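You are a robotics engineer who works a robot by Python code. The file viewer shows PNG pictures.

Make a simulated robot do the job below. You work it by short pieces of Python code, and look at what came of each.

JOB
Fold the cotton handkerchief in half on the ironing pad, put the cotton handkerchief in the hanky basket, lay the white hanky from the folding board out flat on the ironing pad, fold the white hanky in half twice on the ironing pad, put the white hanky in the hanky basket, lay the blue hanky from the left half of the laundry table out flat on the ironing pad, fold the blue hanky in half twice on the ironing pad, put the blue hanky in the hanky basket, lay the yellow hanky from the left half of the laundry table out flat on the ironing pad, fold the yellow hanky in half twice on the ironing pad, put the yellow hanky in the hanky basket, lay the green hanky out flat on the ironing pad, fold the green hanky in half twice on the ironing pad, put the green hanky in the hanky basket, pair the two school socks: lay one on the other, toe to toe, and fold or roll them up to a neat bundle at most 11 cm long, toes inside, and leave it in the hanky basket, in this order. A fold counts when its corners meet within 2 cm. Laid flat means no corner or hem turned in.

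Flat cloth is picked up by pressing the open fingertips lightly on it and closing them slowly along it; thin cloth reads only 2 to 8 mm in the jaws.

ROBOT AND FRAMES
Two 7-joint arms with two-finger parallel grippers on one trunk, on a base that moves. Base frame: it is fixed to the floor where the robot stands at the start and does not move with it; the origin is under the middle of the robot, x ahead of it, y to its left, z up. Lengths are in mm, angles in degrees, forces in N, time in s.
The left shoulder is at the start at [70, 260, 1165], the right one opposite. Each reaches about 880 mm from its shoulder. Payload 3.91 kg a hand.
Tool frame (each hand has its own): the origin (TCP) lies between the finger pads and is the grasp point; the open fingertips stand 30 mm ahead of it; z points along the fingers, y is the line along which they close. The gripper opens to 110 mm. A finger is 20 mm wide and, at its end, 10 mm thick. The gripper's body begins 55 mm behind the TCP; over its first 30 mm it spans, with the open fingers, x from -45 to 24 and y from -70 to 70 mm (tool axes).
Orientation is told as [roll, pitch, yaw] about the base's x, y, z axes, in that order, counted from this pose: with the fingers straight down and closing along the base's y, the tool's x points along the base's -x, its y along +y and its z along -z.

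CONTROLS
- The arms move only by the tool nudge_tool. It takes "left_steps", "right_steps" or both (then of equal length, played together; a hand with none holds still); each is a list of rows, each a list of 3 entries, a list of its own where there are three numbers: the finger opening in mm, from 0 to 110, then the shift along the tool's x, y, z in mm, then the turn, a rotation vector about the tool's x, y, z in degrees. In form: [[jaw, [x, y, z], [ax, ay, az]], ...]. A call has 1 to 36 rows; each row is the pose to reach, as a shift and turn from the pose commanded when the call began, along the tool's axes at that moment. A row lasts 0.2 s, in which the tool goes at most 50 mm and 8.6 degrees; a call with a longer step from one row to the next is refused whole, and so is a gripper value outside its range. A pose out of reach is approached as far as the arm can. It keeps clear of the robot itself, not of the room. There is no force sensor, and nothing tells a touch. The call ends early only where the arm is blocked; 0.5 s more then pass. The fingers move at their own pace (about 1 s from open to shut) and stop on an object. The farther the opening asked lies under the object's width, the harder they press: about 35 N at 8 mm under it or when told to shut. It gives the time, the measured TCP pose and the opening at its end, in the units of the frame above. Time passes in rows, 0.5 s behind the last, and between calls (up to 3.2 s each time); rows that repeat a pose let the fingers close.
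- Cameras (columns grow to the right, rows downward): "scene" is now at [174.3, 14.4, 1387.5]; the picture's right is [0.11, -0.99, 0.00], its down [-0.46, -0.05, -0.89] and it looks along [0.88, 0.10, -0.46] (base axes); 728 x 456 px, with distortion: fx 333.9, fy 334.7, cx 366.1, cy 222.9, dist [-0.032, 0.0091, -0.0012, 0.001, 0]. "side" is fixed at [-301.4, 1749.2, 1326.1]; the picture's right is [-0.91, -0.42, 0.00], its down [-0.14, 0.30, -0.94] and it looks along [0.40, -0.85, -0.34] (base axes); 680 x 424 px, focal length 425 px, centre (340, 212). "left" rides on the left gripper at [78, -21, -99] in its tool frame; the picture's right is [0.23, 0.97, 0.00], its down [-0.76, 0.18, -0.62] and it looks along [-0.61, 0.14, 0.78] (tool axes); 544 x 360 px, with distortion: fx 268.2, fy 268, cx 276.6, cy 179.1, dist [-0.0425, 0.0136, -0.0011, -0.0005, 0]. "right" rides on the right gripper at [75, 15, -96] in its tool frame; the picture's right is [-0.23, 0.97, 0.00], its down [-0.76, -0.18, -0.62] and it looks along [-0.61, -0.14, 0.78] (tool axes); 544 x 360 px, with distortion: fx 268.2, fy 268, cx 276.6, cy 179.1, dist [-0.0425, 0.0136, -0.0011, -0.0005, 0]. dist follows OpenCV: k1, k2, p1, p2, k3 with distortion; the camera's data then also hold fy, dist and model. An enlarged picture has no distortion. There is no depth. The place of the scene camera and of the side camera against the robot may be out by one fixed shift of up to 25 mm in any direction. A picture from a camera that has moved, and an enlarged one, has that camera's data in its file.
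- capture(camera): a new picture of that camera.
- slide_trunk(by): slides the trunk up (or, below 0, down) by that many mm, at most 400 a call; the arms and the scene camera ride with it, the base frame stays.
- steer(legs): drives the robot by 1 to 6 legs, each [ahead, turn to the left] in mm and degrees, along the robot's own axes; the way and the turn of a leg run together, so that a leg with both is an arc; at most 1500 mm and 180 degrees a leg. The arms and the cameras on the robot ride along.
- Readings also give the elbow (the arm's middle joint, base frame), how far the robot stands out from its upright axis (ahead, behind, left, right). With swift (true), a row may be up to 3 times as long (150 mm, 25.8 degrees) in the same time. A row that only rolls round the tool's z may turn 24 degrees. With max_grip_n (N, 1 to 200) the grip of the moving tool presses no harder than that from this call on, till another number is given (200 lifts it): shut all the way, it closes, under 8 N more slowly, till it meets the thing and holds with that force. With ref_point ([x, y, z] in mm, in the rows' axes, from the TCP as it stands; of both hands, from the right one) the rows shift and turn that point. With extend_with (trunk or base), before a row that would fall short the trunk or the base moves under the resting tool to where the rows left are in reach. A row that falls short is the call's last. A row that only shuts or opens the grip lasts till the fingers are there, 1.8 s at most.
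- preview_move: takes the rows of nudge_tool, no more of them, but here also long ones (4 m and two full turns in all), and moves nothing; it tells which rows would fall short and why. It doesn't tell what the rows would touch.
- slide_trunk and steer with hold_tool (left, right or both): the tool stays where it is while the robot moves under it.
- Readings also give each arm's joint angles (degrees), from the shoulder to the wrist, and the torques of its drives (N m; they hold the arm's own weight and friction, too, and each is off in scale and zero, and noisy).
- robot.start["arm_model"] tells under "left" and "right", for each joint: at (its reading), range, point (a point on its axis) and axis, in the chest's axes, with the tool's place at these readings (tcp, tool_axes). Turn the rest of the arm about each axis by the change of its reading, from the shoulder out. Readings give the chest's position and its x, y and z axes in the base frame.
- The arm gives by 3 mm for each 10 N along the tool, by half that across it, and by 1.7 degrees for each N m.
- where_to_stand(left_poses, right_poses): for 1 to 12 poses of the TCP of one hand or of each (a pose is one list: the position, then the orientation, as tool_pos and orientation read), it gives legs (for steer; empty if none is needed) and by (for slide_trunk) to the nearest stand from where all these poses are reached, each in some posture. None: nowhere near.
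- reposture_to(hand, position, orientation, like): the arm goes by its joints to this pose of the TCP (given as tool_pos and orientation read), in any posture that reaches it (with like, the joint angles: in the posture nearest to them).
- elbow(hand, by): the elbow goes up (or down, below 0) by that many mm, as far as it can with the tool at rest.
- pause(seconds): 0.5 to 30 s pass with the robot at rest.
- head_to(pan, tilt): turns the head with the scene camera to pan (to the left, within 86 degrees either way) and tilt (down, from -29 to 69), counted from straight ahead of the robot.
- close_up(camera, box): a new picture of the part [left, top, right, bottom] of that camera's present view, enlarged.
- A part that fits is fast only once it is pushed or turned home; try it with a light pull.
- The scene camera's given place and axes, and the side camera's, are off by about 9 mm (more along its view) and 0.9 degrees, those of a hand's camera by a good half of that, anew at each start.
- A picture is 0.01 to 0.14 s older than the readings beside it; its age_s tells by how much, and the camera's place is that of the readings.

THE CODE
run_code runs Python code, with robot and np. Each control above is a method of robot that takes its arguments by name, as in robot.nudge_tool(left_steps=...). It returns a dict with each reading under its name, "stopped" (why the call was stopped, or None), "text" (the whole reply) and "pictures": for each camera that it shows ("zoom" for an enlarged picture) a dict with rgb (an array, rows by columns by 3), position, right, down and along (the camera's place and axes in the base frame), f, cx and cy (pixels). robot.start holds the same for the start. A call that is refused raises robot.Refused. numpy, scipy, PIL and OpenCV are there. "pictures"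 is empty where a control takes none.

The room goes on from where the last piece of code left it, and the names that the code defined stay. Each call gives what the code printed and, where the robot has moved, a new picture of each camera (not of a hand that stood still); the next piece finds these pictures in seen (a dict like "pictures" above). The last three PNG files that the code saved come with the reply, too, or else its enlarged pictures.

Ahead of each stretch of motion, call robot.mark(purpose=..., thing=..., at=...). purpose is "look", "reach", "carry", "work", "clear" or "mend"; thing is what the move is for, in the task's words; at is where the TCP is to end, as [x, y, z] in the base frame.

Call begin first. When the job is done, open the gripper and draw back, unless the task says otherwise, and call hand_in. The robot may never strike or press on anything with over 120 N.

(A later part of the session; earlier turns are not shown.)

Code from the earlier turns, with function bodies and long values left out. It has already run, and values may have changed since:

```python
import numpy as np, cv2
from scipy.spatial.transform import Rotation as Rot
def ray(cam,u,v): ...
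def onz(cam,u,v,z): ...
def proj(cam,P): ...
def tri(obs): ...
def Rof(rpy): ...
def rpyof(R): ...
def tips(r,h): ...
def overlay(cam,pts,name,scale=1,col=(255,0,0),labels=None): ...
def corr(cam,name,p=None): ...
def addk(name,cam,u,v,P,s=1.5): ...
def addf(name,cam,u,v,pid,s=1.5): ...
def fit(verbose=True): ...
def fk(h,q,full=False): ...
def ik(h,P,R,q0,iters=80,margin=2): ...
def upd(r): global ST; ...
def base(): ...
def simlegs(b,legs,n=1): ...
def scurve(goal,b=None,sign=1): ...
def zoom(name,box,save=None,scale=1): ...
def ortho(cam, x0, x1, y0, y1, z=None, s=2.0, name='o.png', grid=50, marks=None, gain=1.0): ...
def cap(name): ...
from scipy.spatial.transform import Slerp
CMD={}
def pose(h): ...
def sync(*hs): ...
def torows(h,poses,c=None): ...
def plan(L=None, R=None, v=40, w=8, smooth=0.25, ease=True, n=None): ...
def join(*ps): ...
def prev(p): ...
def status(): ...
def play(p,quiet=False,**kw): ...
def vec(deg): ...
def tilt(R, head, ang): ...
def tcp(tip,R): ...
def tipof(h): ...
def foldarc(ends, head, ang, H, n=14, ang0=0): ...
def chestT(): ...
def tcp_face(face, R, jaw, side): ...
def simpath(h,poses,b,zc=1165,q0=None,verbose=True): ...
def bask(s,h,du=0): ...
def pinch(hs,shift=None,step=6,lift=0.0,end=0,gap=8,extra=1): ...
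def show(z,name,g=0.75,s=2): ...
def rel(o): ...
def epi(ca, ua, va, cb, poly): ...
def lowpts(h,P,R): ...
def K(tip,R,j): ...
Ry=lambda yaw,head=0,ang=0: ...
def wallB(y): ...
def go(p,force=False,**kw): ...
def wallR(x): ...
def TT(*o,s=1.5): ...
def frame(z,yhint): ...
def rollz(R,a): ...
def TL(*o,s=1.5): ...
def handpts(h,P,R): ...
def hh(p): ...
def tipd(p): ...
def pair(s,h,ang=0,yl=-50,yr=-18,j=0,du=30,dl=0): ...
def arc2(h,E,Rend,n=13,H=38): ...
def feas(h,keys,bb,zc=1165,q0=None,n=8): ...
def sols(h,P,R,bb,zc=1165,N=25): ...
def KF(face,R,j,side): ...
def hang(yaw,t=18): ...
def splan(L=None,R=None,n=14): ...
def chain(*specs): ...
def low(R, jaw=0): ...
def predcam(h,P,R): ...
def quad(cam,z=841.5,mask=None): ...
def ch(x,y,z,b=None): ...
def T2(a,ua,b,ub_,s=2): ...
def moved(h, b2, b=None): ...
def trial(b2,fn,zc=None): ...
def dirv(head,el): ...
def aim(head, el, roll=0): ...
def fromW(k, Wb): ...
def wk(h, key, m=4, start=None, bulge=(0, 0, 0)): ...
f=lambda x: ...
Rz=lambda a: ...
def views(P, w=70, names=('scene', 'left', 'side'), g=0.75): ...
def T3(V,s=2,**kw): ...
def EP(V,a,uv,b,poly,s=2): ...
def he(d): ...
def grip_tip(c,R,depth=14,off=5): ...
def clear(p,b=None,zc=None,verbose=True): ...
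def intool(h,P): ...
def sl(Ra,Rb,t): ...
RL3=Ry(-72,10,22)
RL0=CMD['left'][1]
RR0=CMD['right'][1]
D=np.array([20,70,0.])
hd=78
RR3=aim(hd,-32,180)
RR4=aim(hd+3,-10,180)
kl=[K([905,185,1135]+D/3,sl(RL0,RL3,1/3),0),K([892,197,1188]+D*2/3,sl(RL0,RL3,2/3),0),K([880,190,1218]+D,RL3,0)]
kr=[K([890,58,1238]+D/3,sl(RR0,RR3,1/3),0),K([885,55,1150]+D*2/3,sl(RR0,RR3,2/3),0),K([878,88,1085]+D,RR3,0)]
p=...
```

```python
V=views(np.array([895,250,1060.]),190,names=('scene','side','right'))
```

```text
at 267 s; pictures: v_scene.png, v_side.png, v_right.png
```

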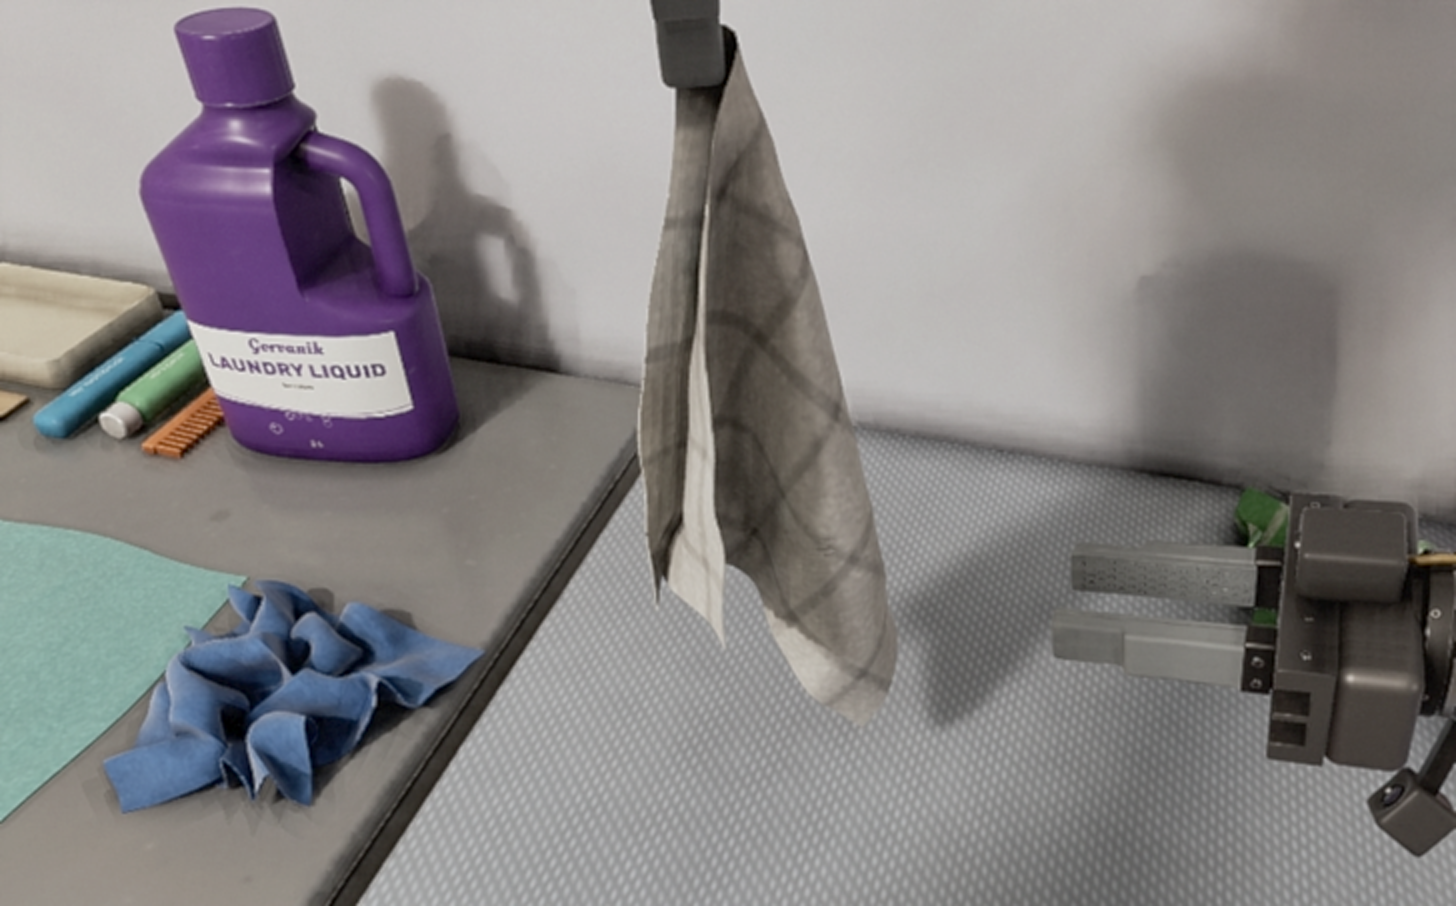

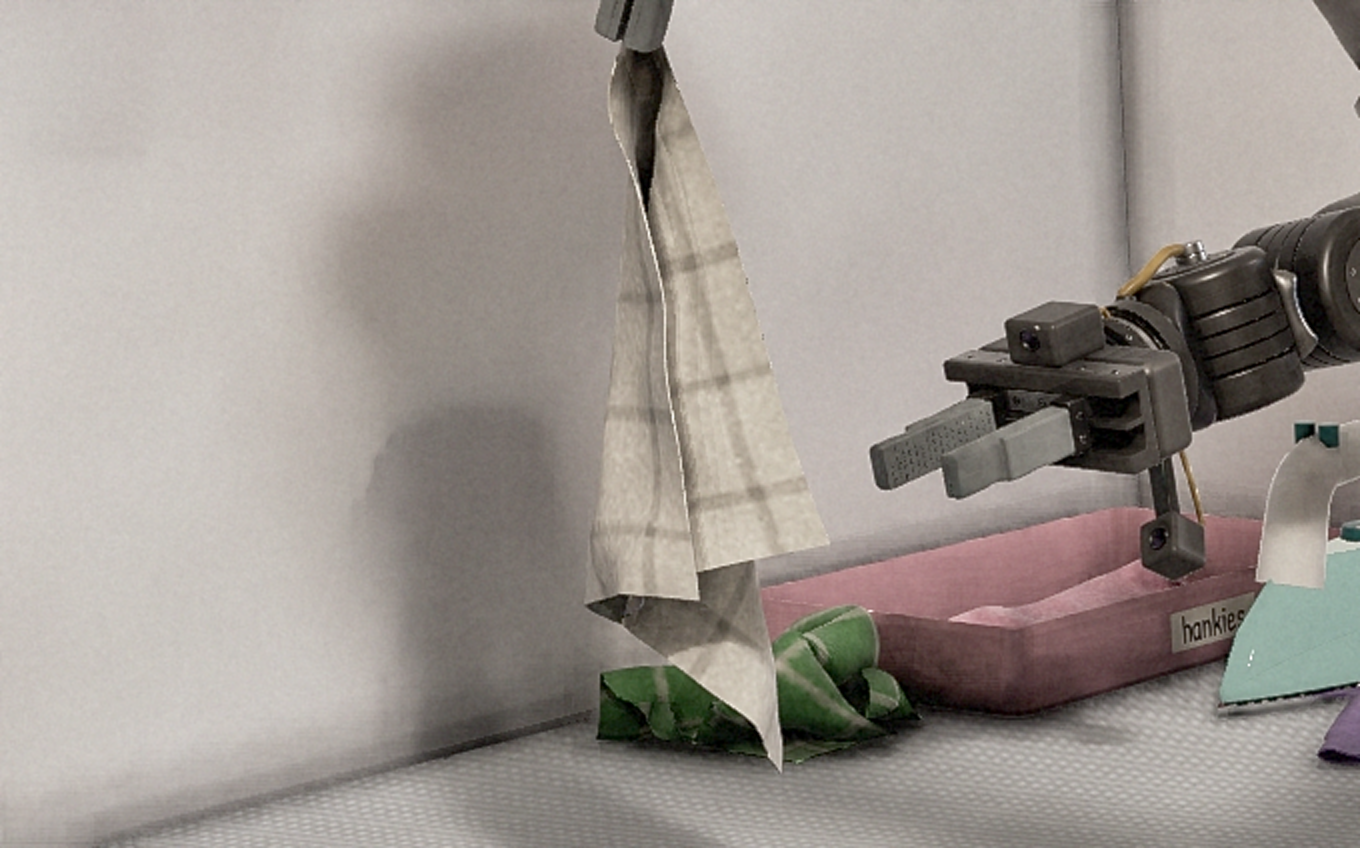

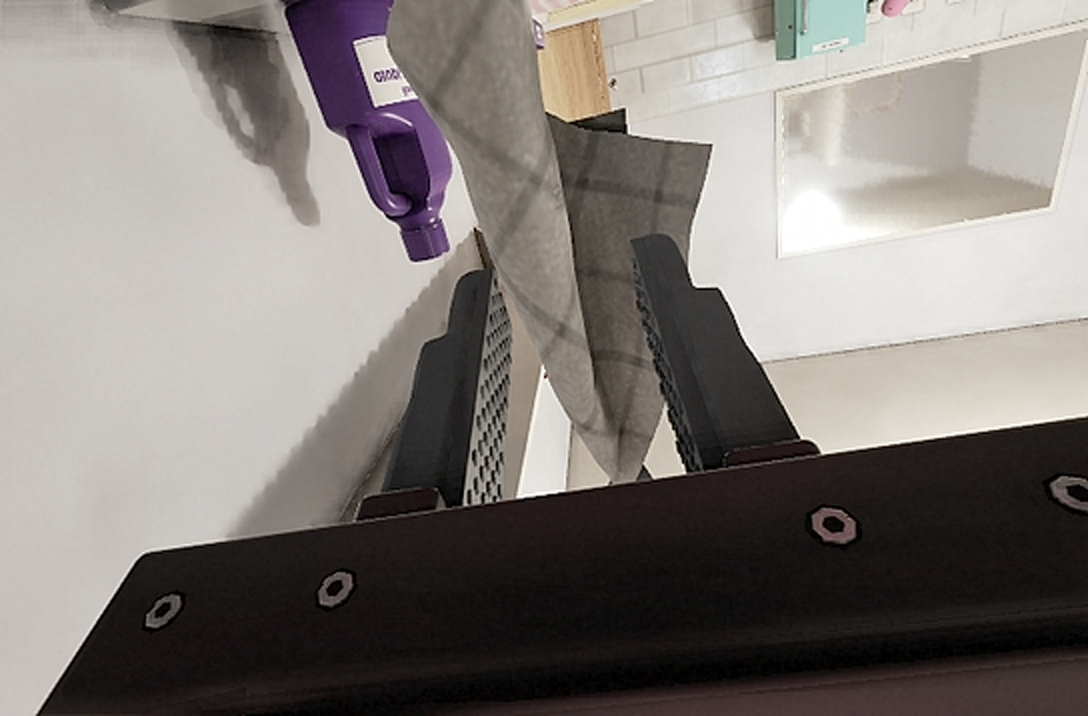

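```python
s1=T3(V,scene=(722,648),side=(830,545),right=(712,145));print(s1)
s2=T3(V,scene=(657,605),side=(698,600));print(s2)
print(T3(V,scene=(865,728),side=(780,770)))
h=EP(V,'side',(760,560),'right',[(712,145),(570,125),(548,113)]);print(h,he(h[0]-s1[0]))
h=EP(V,'side',(790,440),'right',[(712,145),(690,240),(690,280)]);print(h,he(h[0]-s1[0]))
V=views(s1[0],80,names=('scene','side','right'))
```

```text
(array([ 830.8,  240.9, 1012.2]), [1.4, 0.2, 1.5])
(array([870.5, 282. , 992. ]), [0.3, 0.3])
(array([904. , 189.2, 895.6]), [2.1, 2.1])
(array([ 859.5,  252.4, 1005.4]), np.float64(0.1)) (22, -12, 32)
(array([ 844.6,  245.2, 1056.3]), np.float64(0.2)) (17, 72, 46)
at 267 s; pictures: v_scene.png, v_side.png, v_right.png
```

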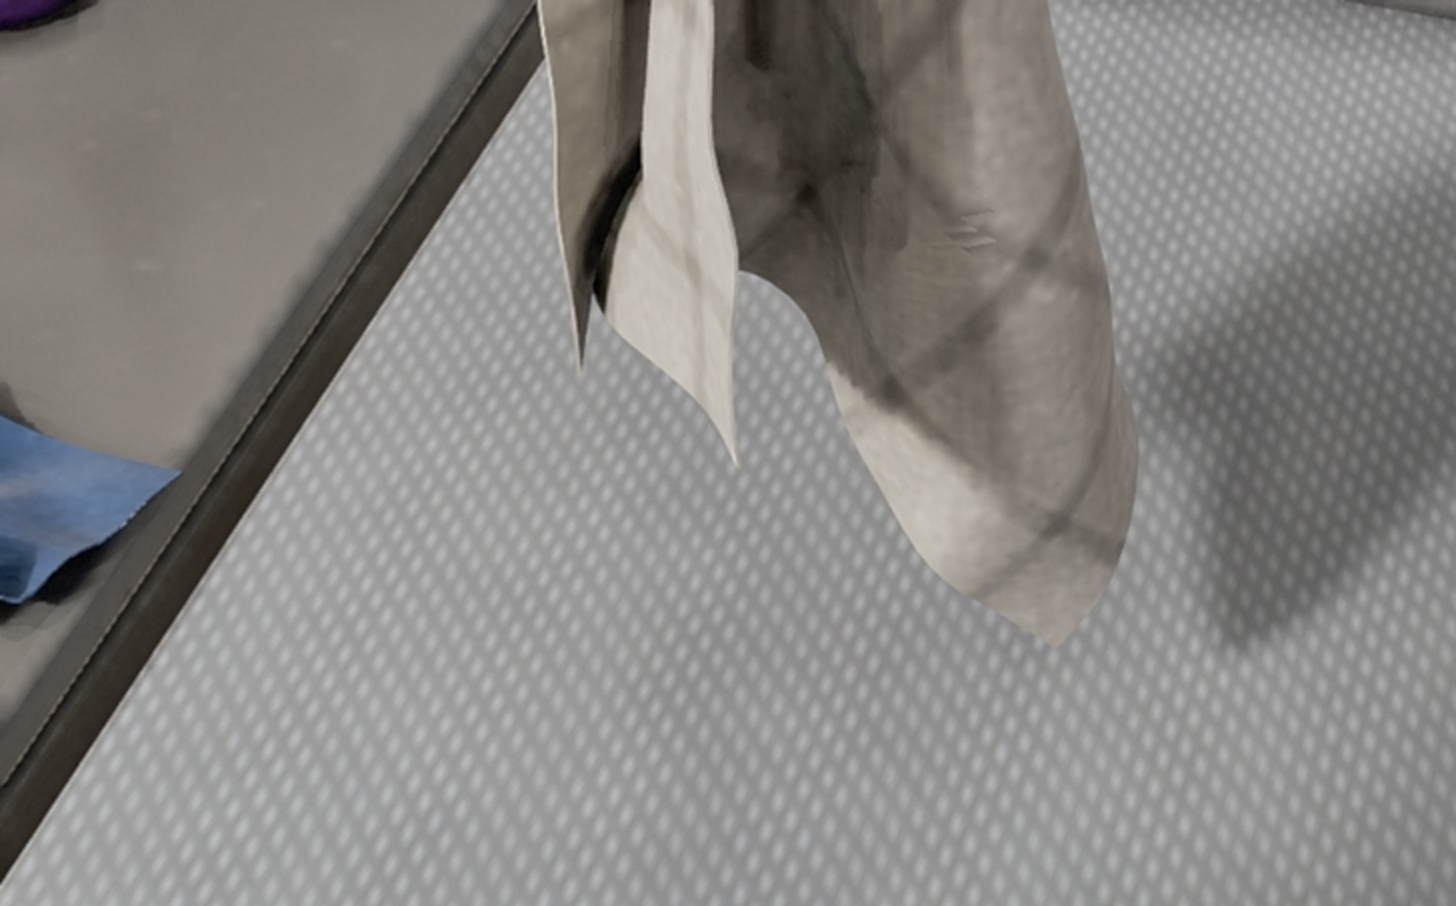

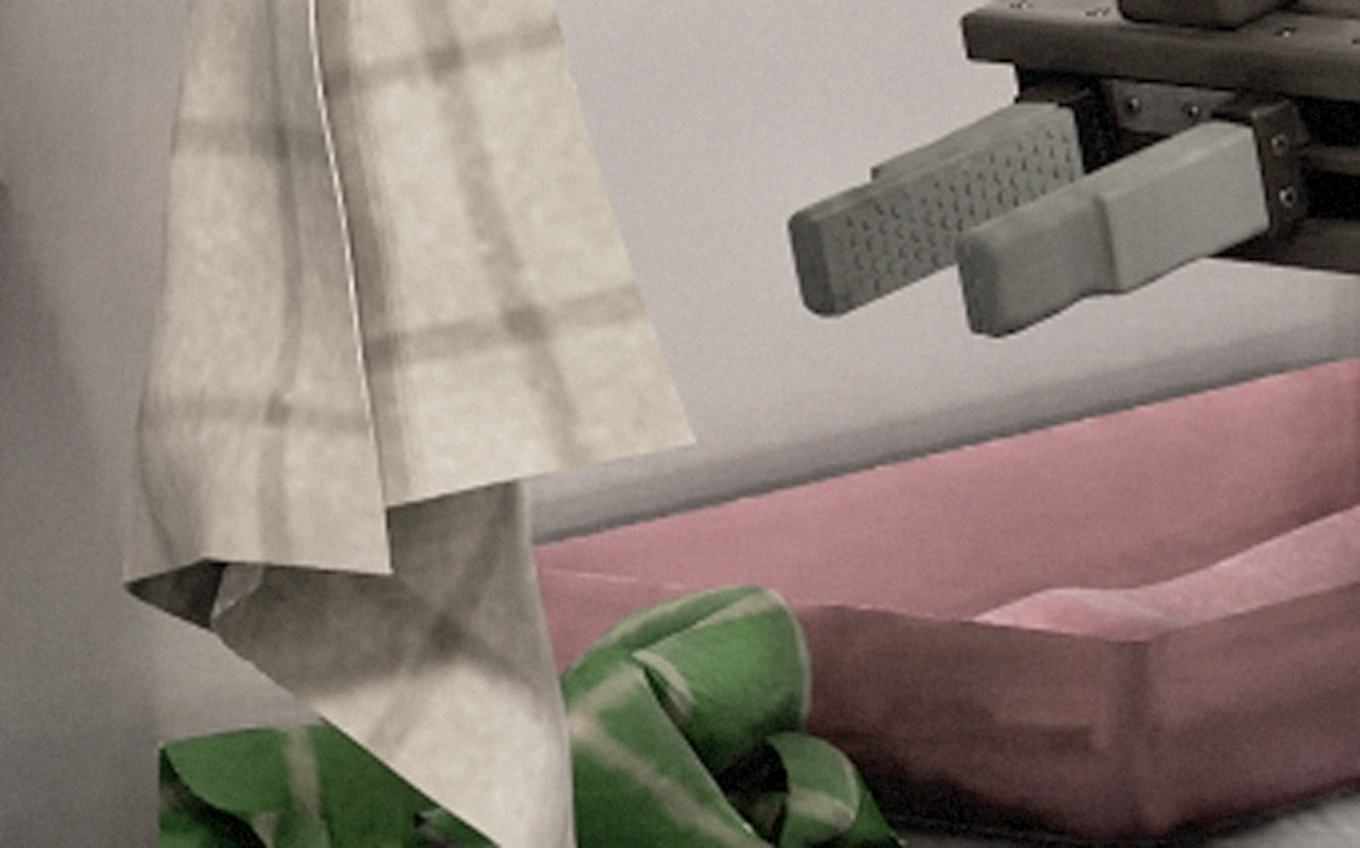

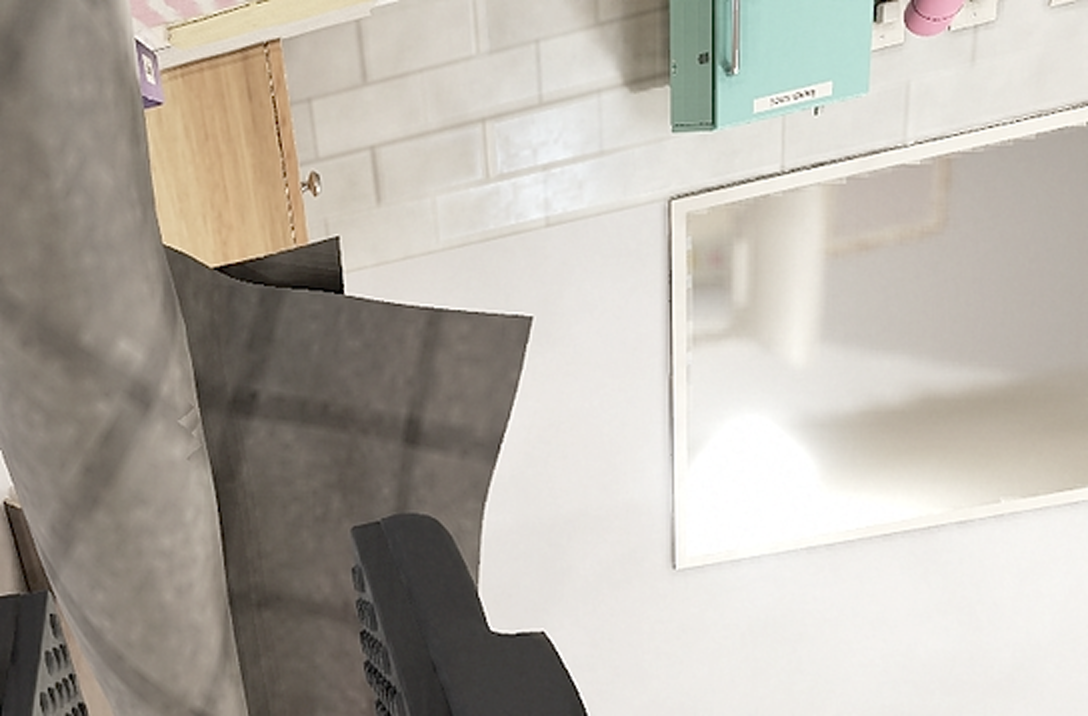

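```python
s1=T3(V,scene=(737,467),side=(695,441),right=(532,317));print(s1)
for hd in (30,38,45):
    RR=aim(hd,-8,180);G=grip_tip(s1[0],RR,14,5)
    p=plan(R=[K(G-45*RR[:,2]-np.array([0,45,0]),aim((hd+81)/2-8,-8,180),34),K(G-38*RR[:,2],RR,34),K(G,RR,34)],v=28,w=7)
    print(hd,min(hh(p)));clear(p);prev(p)
```

```text
(array([ 831. ,  240.1, 1012.1]), [1.8, 0.7, 1.1])
30 191
right {'wall': 73, 'back': 315, 'shelf': 300, 'top': -10, 'err': 0} end q [ 14. -20. -56. 128.  69. -49. -55.] elbow [535.  23. 830.]
10 rows; right hand would fall short: row 6, 7, 8, 9, 10 (row 6: the arm would meet the robot's body; short by 4.0 mm and 1.0 degrees; another posture of the arm reaches the last pose; with extend_with the robot looks for a place from which the rows are in reach)
38 190
right {'wall': 73, 'back': 316, 'shelf': 301, 'top': -12, 'err': 0} end q [  8. -19. -44. 130.  40. -59. -41.] elbow [507.  12. 820.]
9 rows; right hand would fall short: row 7 (row 7: the arm would meet the robot's body; short by 26.0 mm and 5.0 degrees; another posture of the arm reaches the last pose; with extend_with the robot looks for a place from which the rows are in reach)
45 187
right {'wall': 73, 'back': 315, 'shelf': 300, 'top': -68, 'err': 0} end q [ 26.   4. -58. 131.  34. -64.  -4.] elbow [ 642. -110.  832.]
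9 rows; every row is in reach
at 267 s; pictures: scene, side
```

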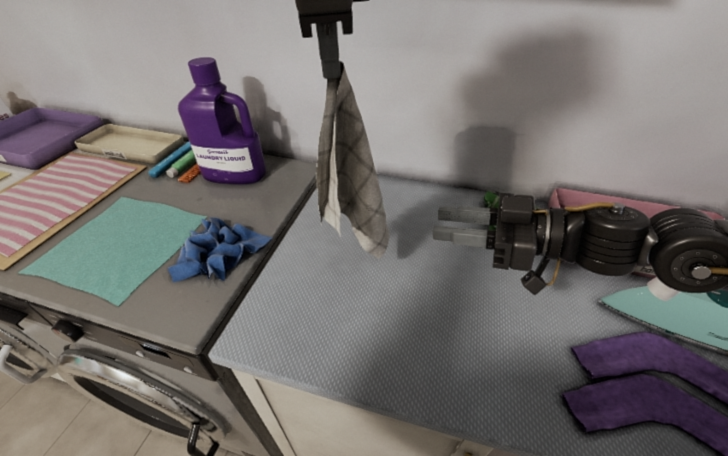

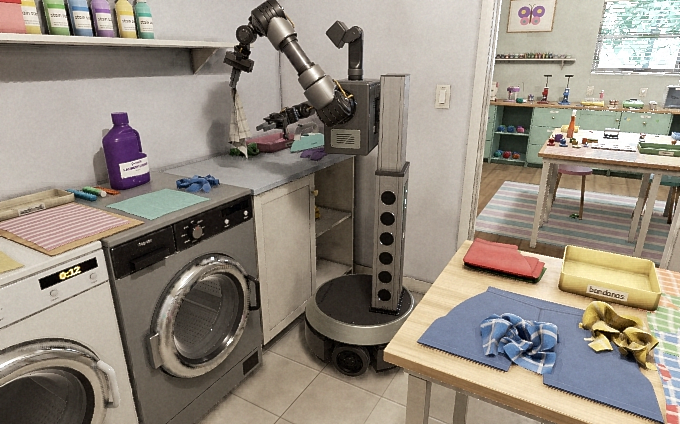

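```python
TL=tipof('left');TL2=np.array([945,250,1218.]);RL4=Rz(45)@CMD['left'][1]
Cexp=TL2+Rz(45)@(s1[0]-TL);RR=aim(70,-8,180);print(Cexp)
p=splan(L=[K(TL2,RL4,0)],R=[K(Cexp-55*RR[:,2],RR,34)],n=14)
print(min(hh(p)))
clear(chain(lambda:p,lambda:plan(R=[K(grip_tip(Cexp,RR),RR,34)])))
robot.mark(purpose='reach',thing='white hanky',at=tcp(grip_tip(Cexp,RR),RR).round().tolist())
go(p)
```

```text
[ 910.28105704  187.13820715 1012.1       ]
217
right {'wall': 70, 'back': 290, 'shelf': 294, 'top': 81, 'err': 0} end q [ 77.  40. -96. 116.   5. -17.  77.] elbow [ 796. -308. 1093.]
left {'wall': 616, 'back': 262, 'shelf': 56, 'top': 415, 'err': 8} end q [ 142.  -23. -147.   52.  -72.   62.  111.] elbow [ 629.  250. 1417.]
left {'wall': 616, 'back': 262, 'shelf': 56, 'top': 415, 'err': 8} end q [ 142.  -23. -147.   52.  -72.   62.  111.] elbow [ 629.  250. 1417.]
right {'wall': 70, 'back': 300, 'shelf': 294, 'top': 86, 'err': 0} end q [ 77.  51. -97. 124.   5. -14.  75.] elbow [ 759. -370. 1102.]
14 rows; left hand would fall short: row 9, 10, 11, 12, 13, 14 (row 9: the arm would meet the robot's body; short by 3.0 mm and 3.0 degrees; the last pose is in reach with the trunk moved by 100.0 mm; with extend_with the robot looks for a place from which the rows are in reach)
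Traceback (most recent call last):
  File "code172", line 8, in <module>
    go(p)
    ~~^^^
  File "code51", line 24, in go
    raise RuntimeError('not played')
RuntimeError: not played
at 267 s; pictures: scene, side
```

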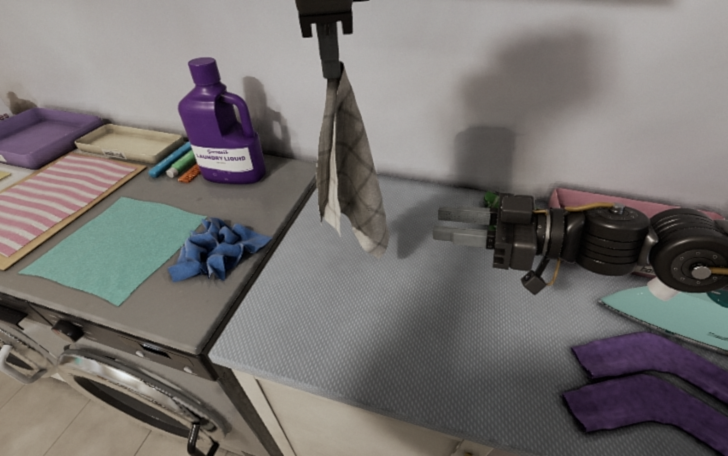

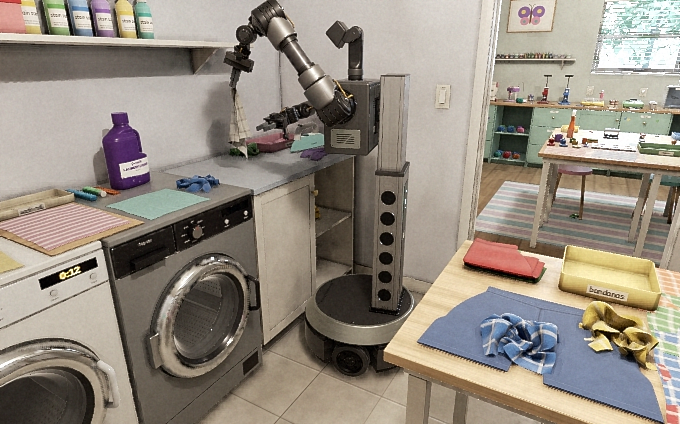

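```python
V=views(Cexp,70,names=('scene','side','right'))
```

```text
at 267 s; pictures: v_scene.png, v_side.png, v_right.png
```

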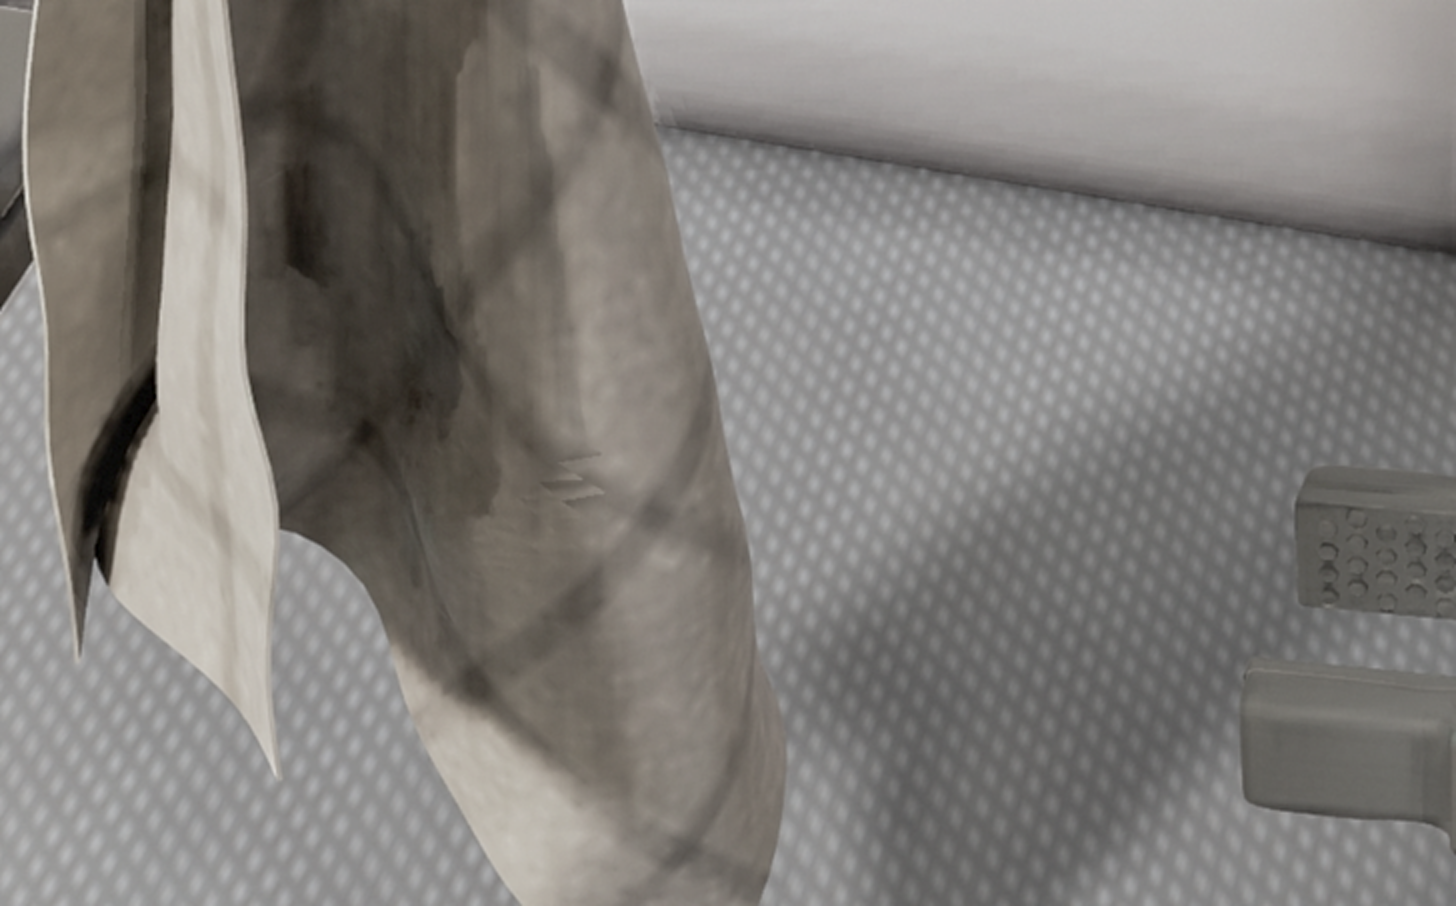

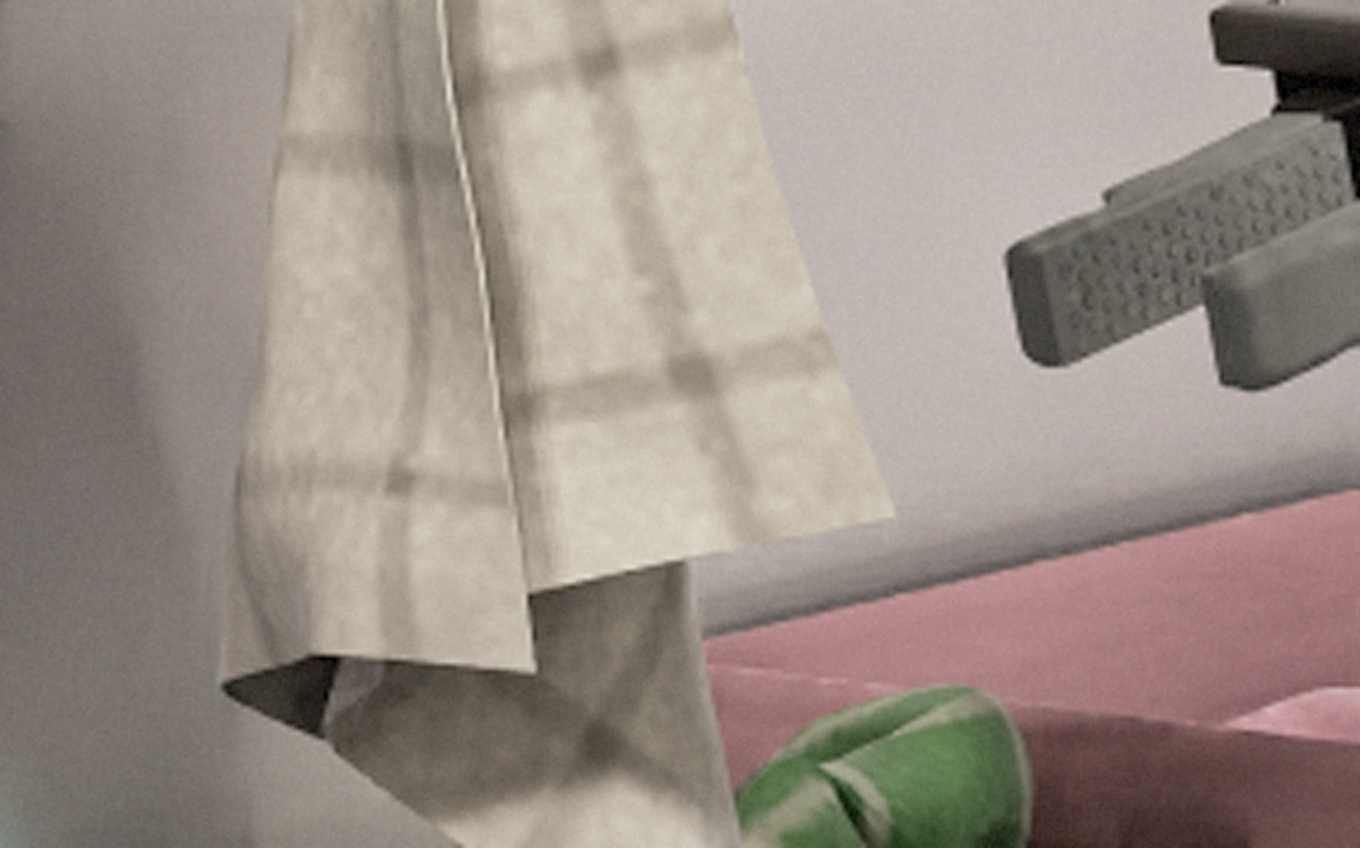

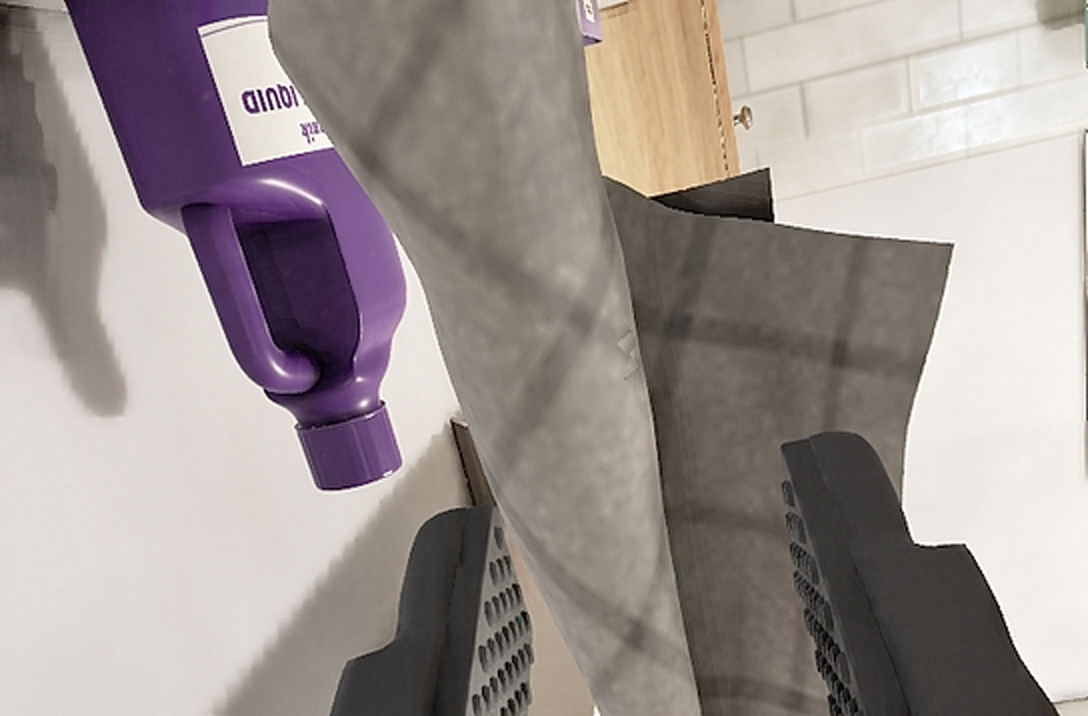

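```python
TL2=np.array([935,255,1200.]);RL4=rollz(CMD['left'][1],-45)
Cexp=TL2+Rz(45)@(s1[0]-TL);RR=aim(70,-8,180);print(Cexp)
p=splan(L=[K(TL2,RL4,0)],R=[K(Cexp-58*RR[:,2],RR,34)],n=14)
print(min(hh(p)))
clear(chain(lambda:p,lambda:plan(R=[K(grip_tip(Cexp,RR),RR,34)])))
robot.mark(purpose='reach',thing='white hanky',at=tcp(grip_tip(Cexp,RR),RR).round().tolist())
go(p)
```

```text
[900.28105704 192.13820715 994.1       ]
219
right {'wall': 70, 'back': 300, 'shelf': 294, 'top': 63, 'err': 0} end q [ 75.  39. -97. 116.   7. -18.  74.] elbow [ 794. -303. 1078.]
left {'wall': 699, 'back': 290, 'shelf': 94, 'top': 412, 'err': 0} end q [ 138.    0. -113.   73.  -76.   31.  125.] elbow [ 638.  389. 1435.]
left {'wall': 699, 'back': 290, 'shelf': 94, 'top': 412, 'err': 0} end q [ 138.    0. -113.   73.  -76.   31.  125.] elbow [ 638.  389. 1435.]
right {'wall': 70, 'back': 300, 'shelf': 294, 'top': 69, 'err': 0} end q [ 74.  51. -98. 125.   7. -15.  72.] elbow [ 757. -369. 1088.]
14 rows; every row is in reach
left [ 923.2  253.6 1227.8] [13.8, -17.4, -29.3] gap 1.7 err [-0.7  0.6 -0. ] 0.2 q [140, 0, -118, 75, -70, 34, 128] tq [21.14, 5.59, 4.16, -5.2] elb [628.0, 385.0, 1445.0]
right [ 870.1  110.8 1006.6] [0.4, -81.8, 70.0] gap 33.8 err [-0.4  0.5  0.3] 0.4 q [75, 50, -98, 125, 8, -15, 72] tq [16.79, 1.82, 7.63, 2.16] elb [758.0, -368.0, 1091.0]
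t 269.6 chest [348.3, 102.1, 1164.2]
at 270 s; pictures: scene, right, left, side
```

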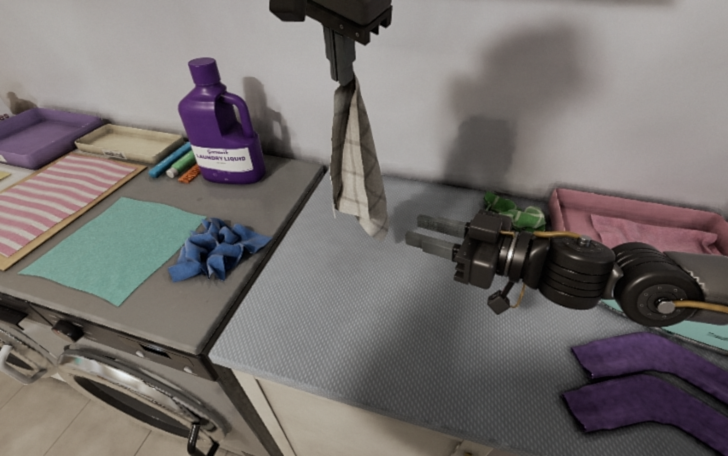

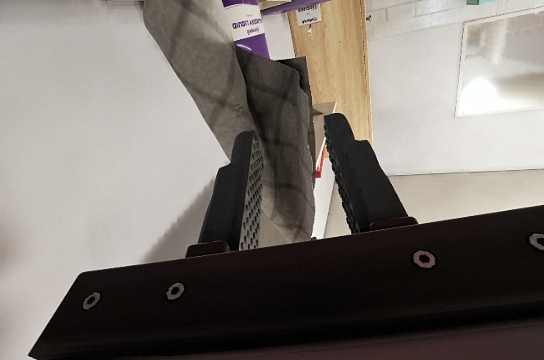

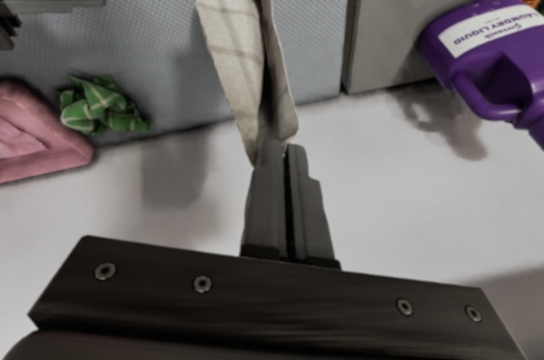

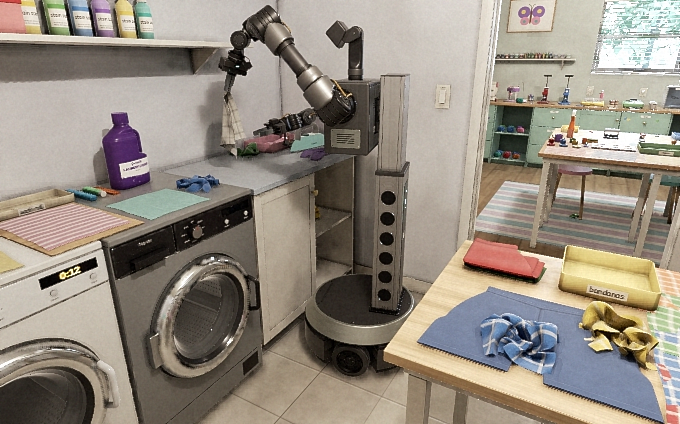

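```python
V=views(Cexp,70,names=('scene','side','right'))
```

```text
at 270 s; pictures: v_scene.png, v_side.png, v_right.png
```

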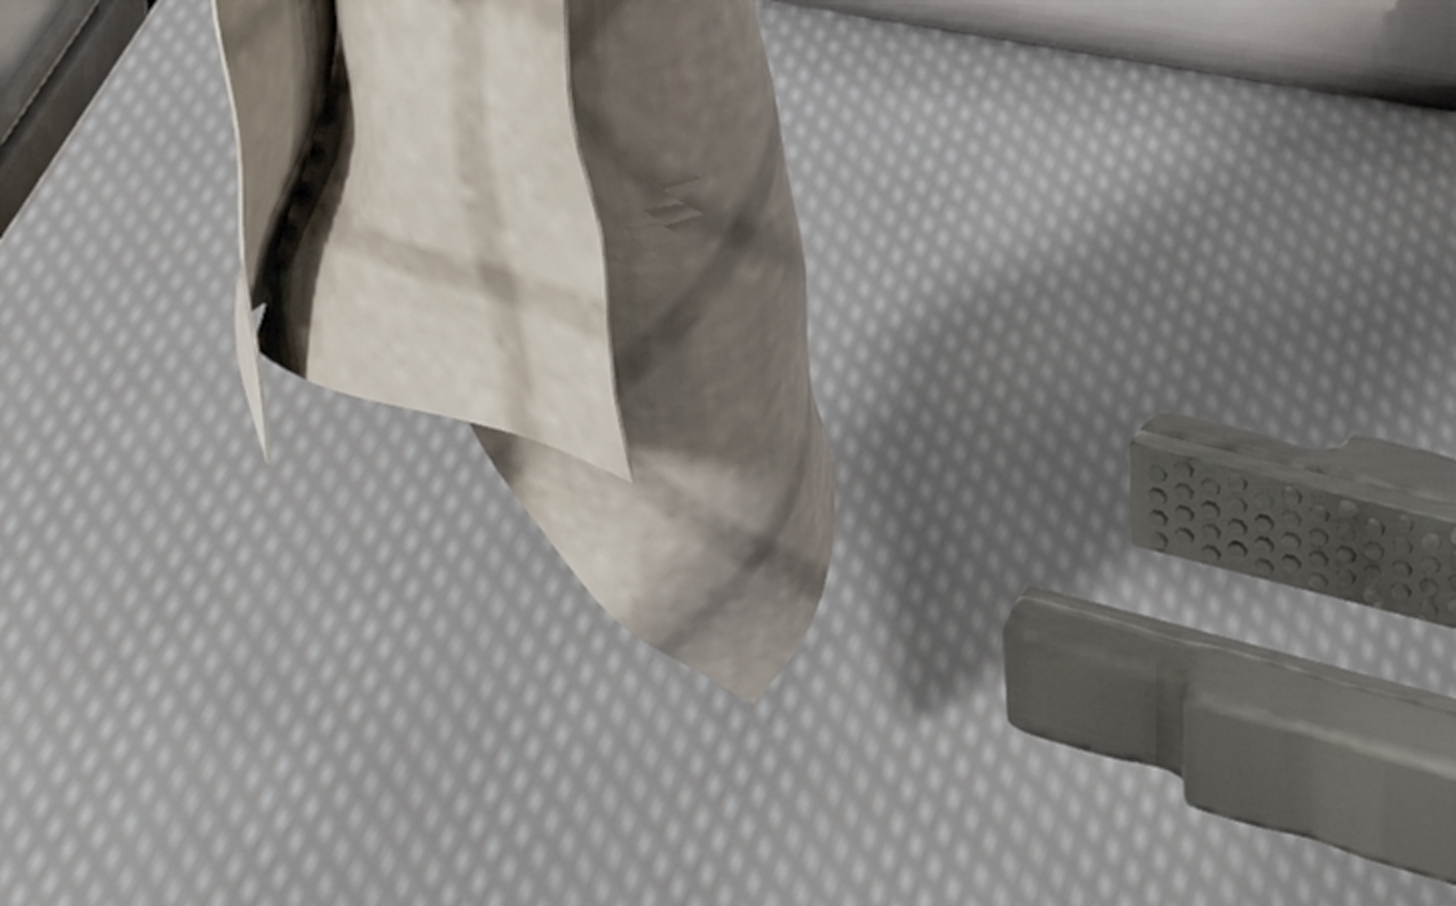

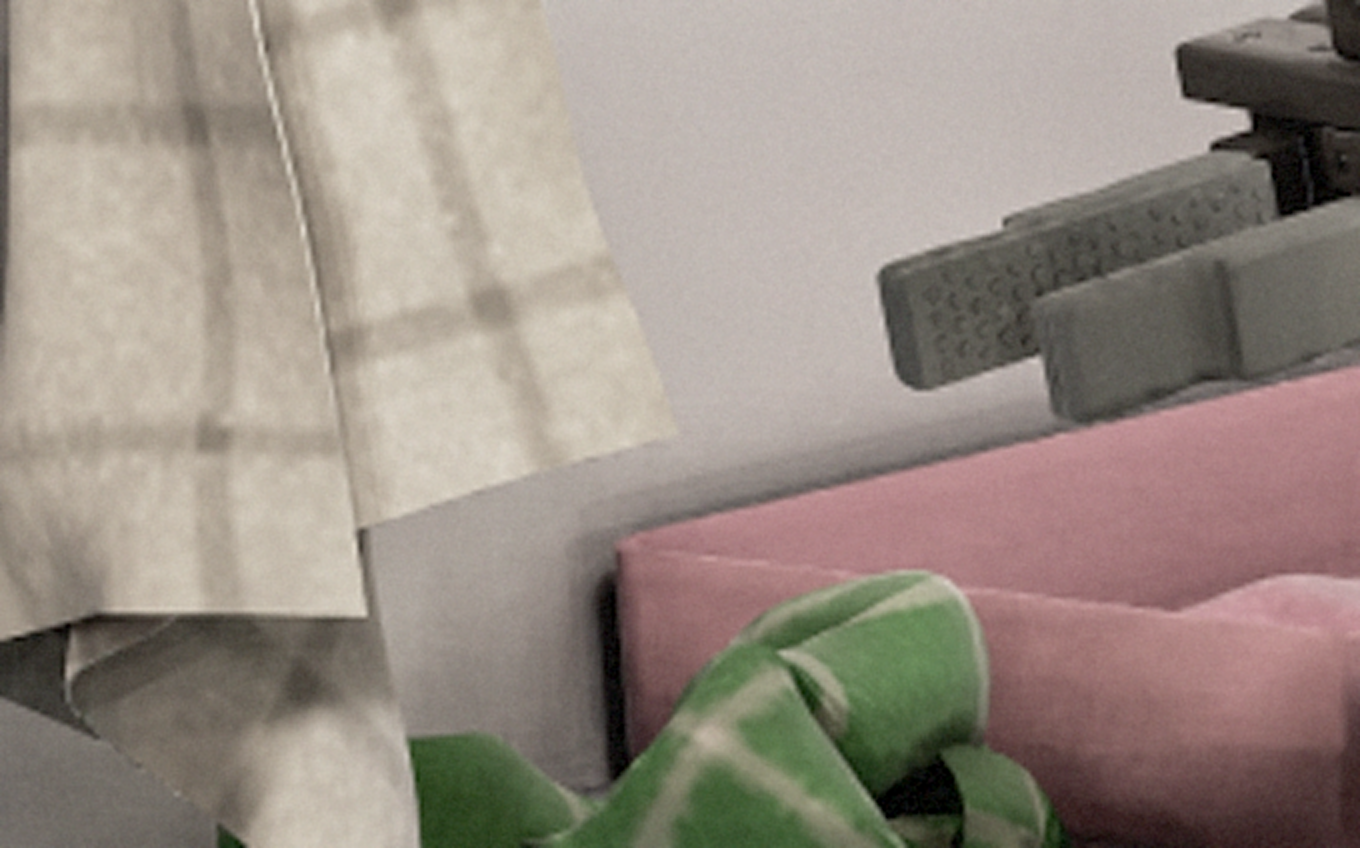

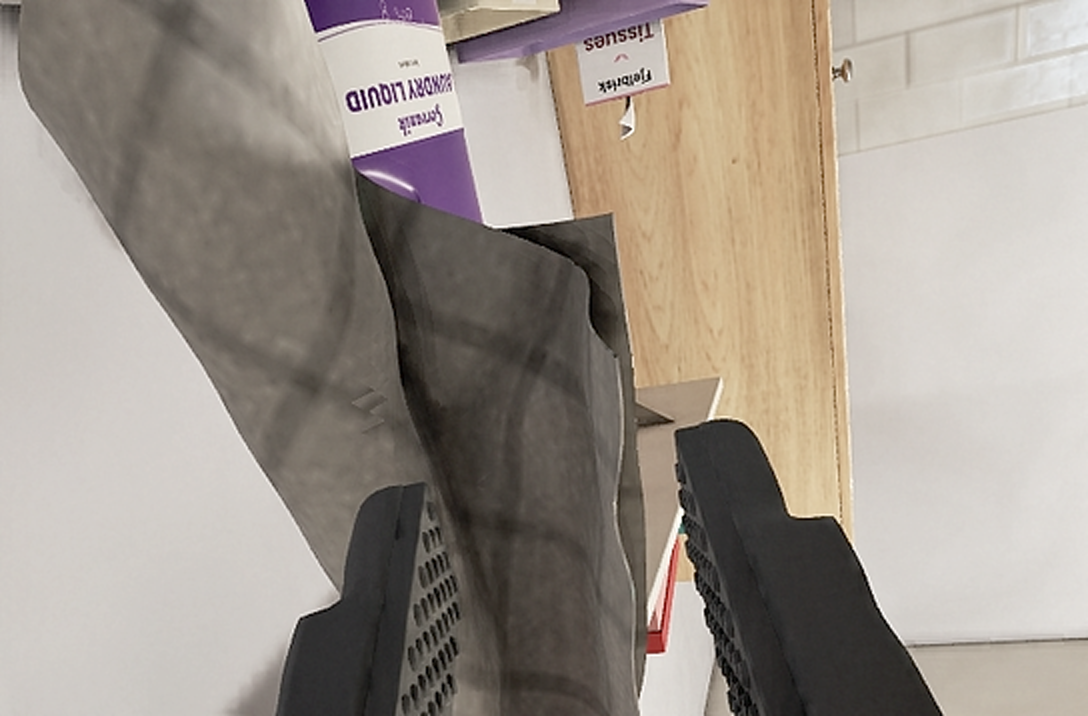

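```python
s1=T3(V,scene=(631,484),side=(679,434),right=(618,358));print(s1,T3(V,scene=(631,484),side=(679,434)))
h=EP(V,'scene',(470,424),'side',[(679,434),(520,475),(360,528)]);print(h,he(h[0]-s1[0]))
RR=aim(66,-8,180);G=grip_tip(s1[0],RR,14,5)
p=plan(R=[K(G-30*RR[:,2],RR,34),K(G,RR,34)],v=20,w=6);go(p)
V=views(s1[0],35,names=('scene','side','right'))
```

```text
(array([889.7, 206.8, 997.5]), [1.6, 1.1, 0.6]) (array([889.6, 207. , 997.2]), [1.3, 1.3])
(array([897.8, 233.5, 996.1]), np.float64(0.4)) (73, -3, 28)
right {'wall': 107, 'back': 318, 'shelf': 326, 'top': 67, 'err': 0} end q [ 74.  36. -97. 119.   9. -27.  72.] elbow [ 800. -287. 1071.]
6 rows; every row is in reach
left [ 923.5  253.3 1227.7] [13.8, -17.4, -29.3] gap 1.7 err [-0.4  0.3 -0.1] 0.2 q [140, 0, -118, 75, -70, 34, 128] tq [20.59, 4.8, 4.01, -4.87] elb [628.0, 385.0, 1445.0]
right [ 883.3  193.1 1004.8] [0.5, -81.9, 65.8] gap 33.8 err [-0.2  0.1  0.1] 0.3 q [74, 36, -97, 119, 8, -27, 73] tq [18.74, 0.41, 8.13, 2.14] elb [800.0, -287.0, 1071.0]
t 271.4 chest [348.3, 102.1, 1163.9]
at 271 s; pictures: scene, right, side, v_scene.png, v_side.png, v_right.png
```

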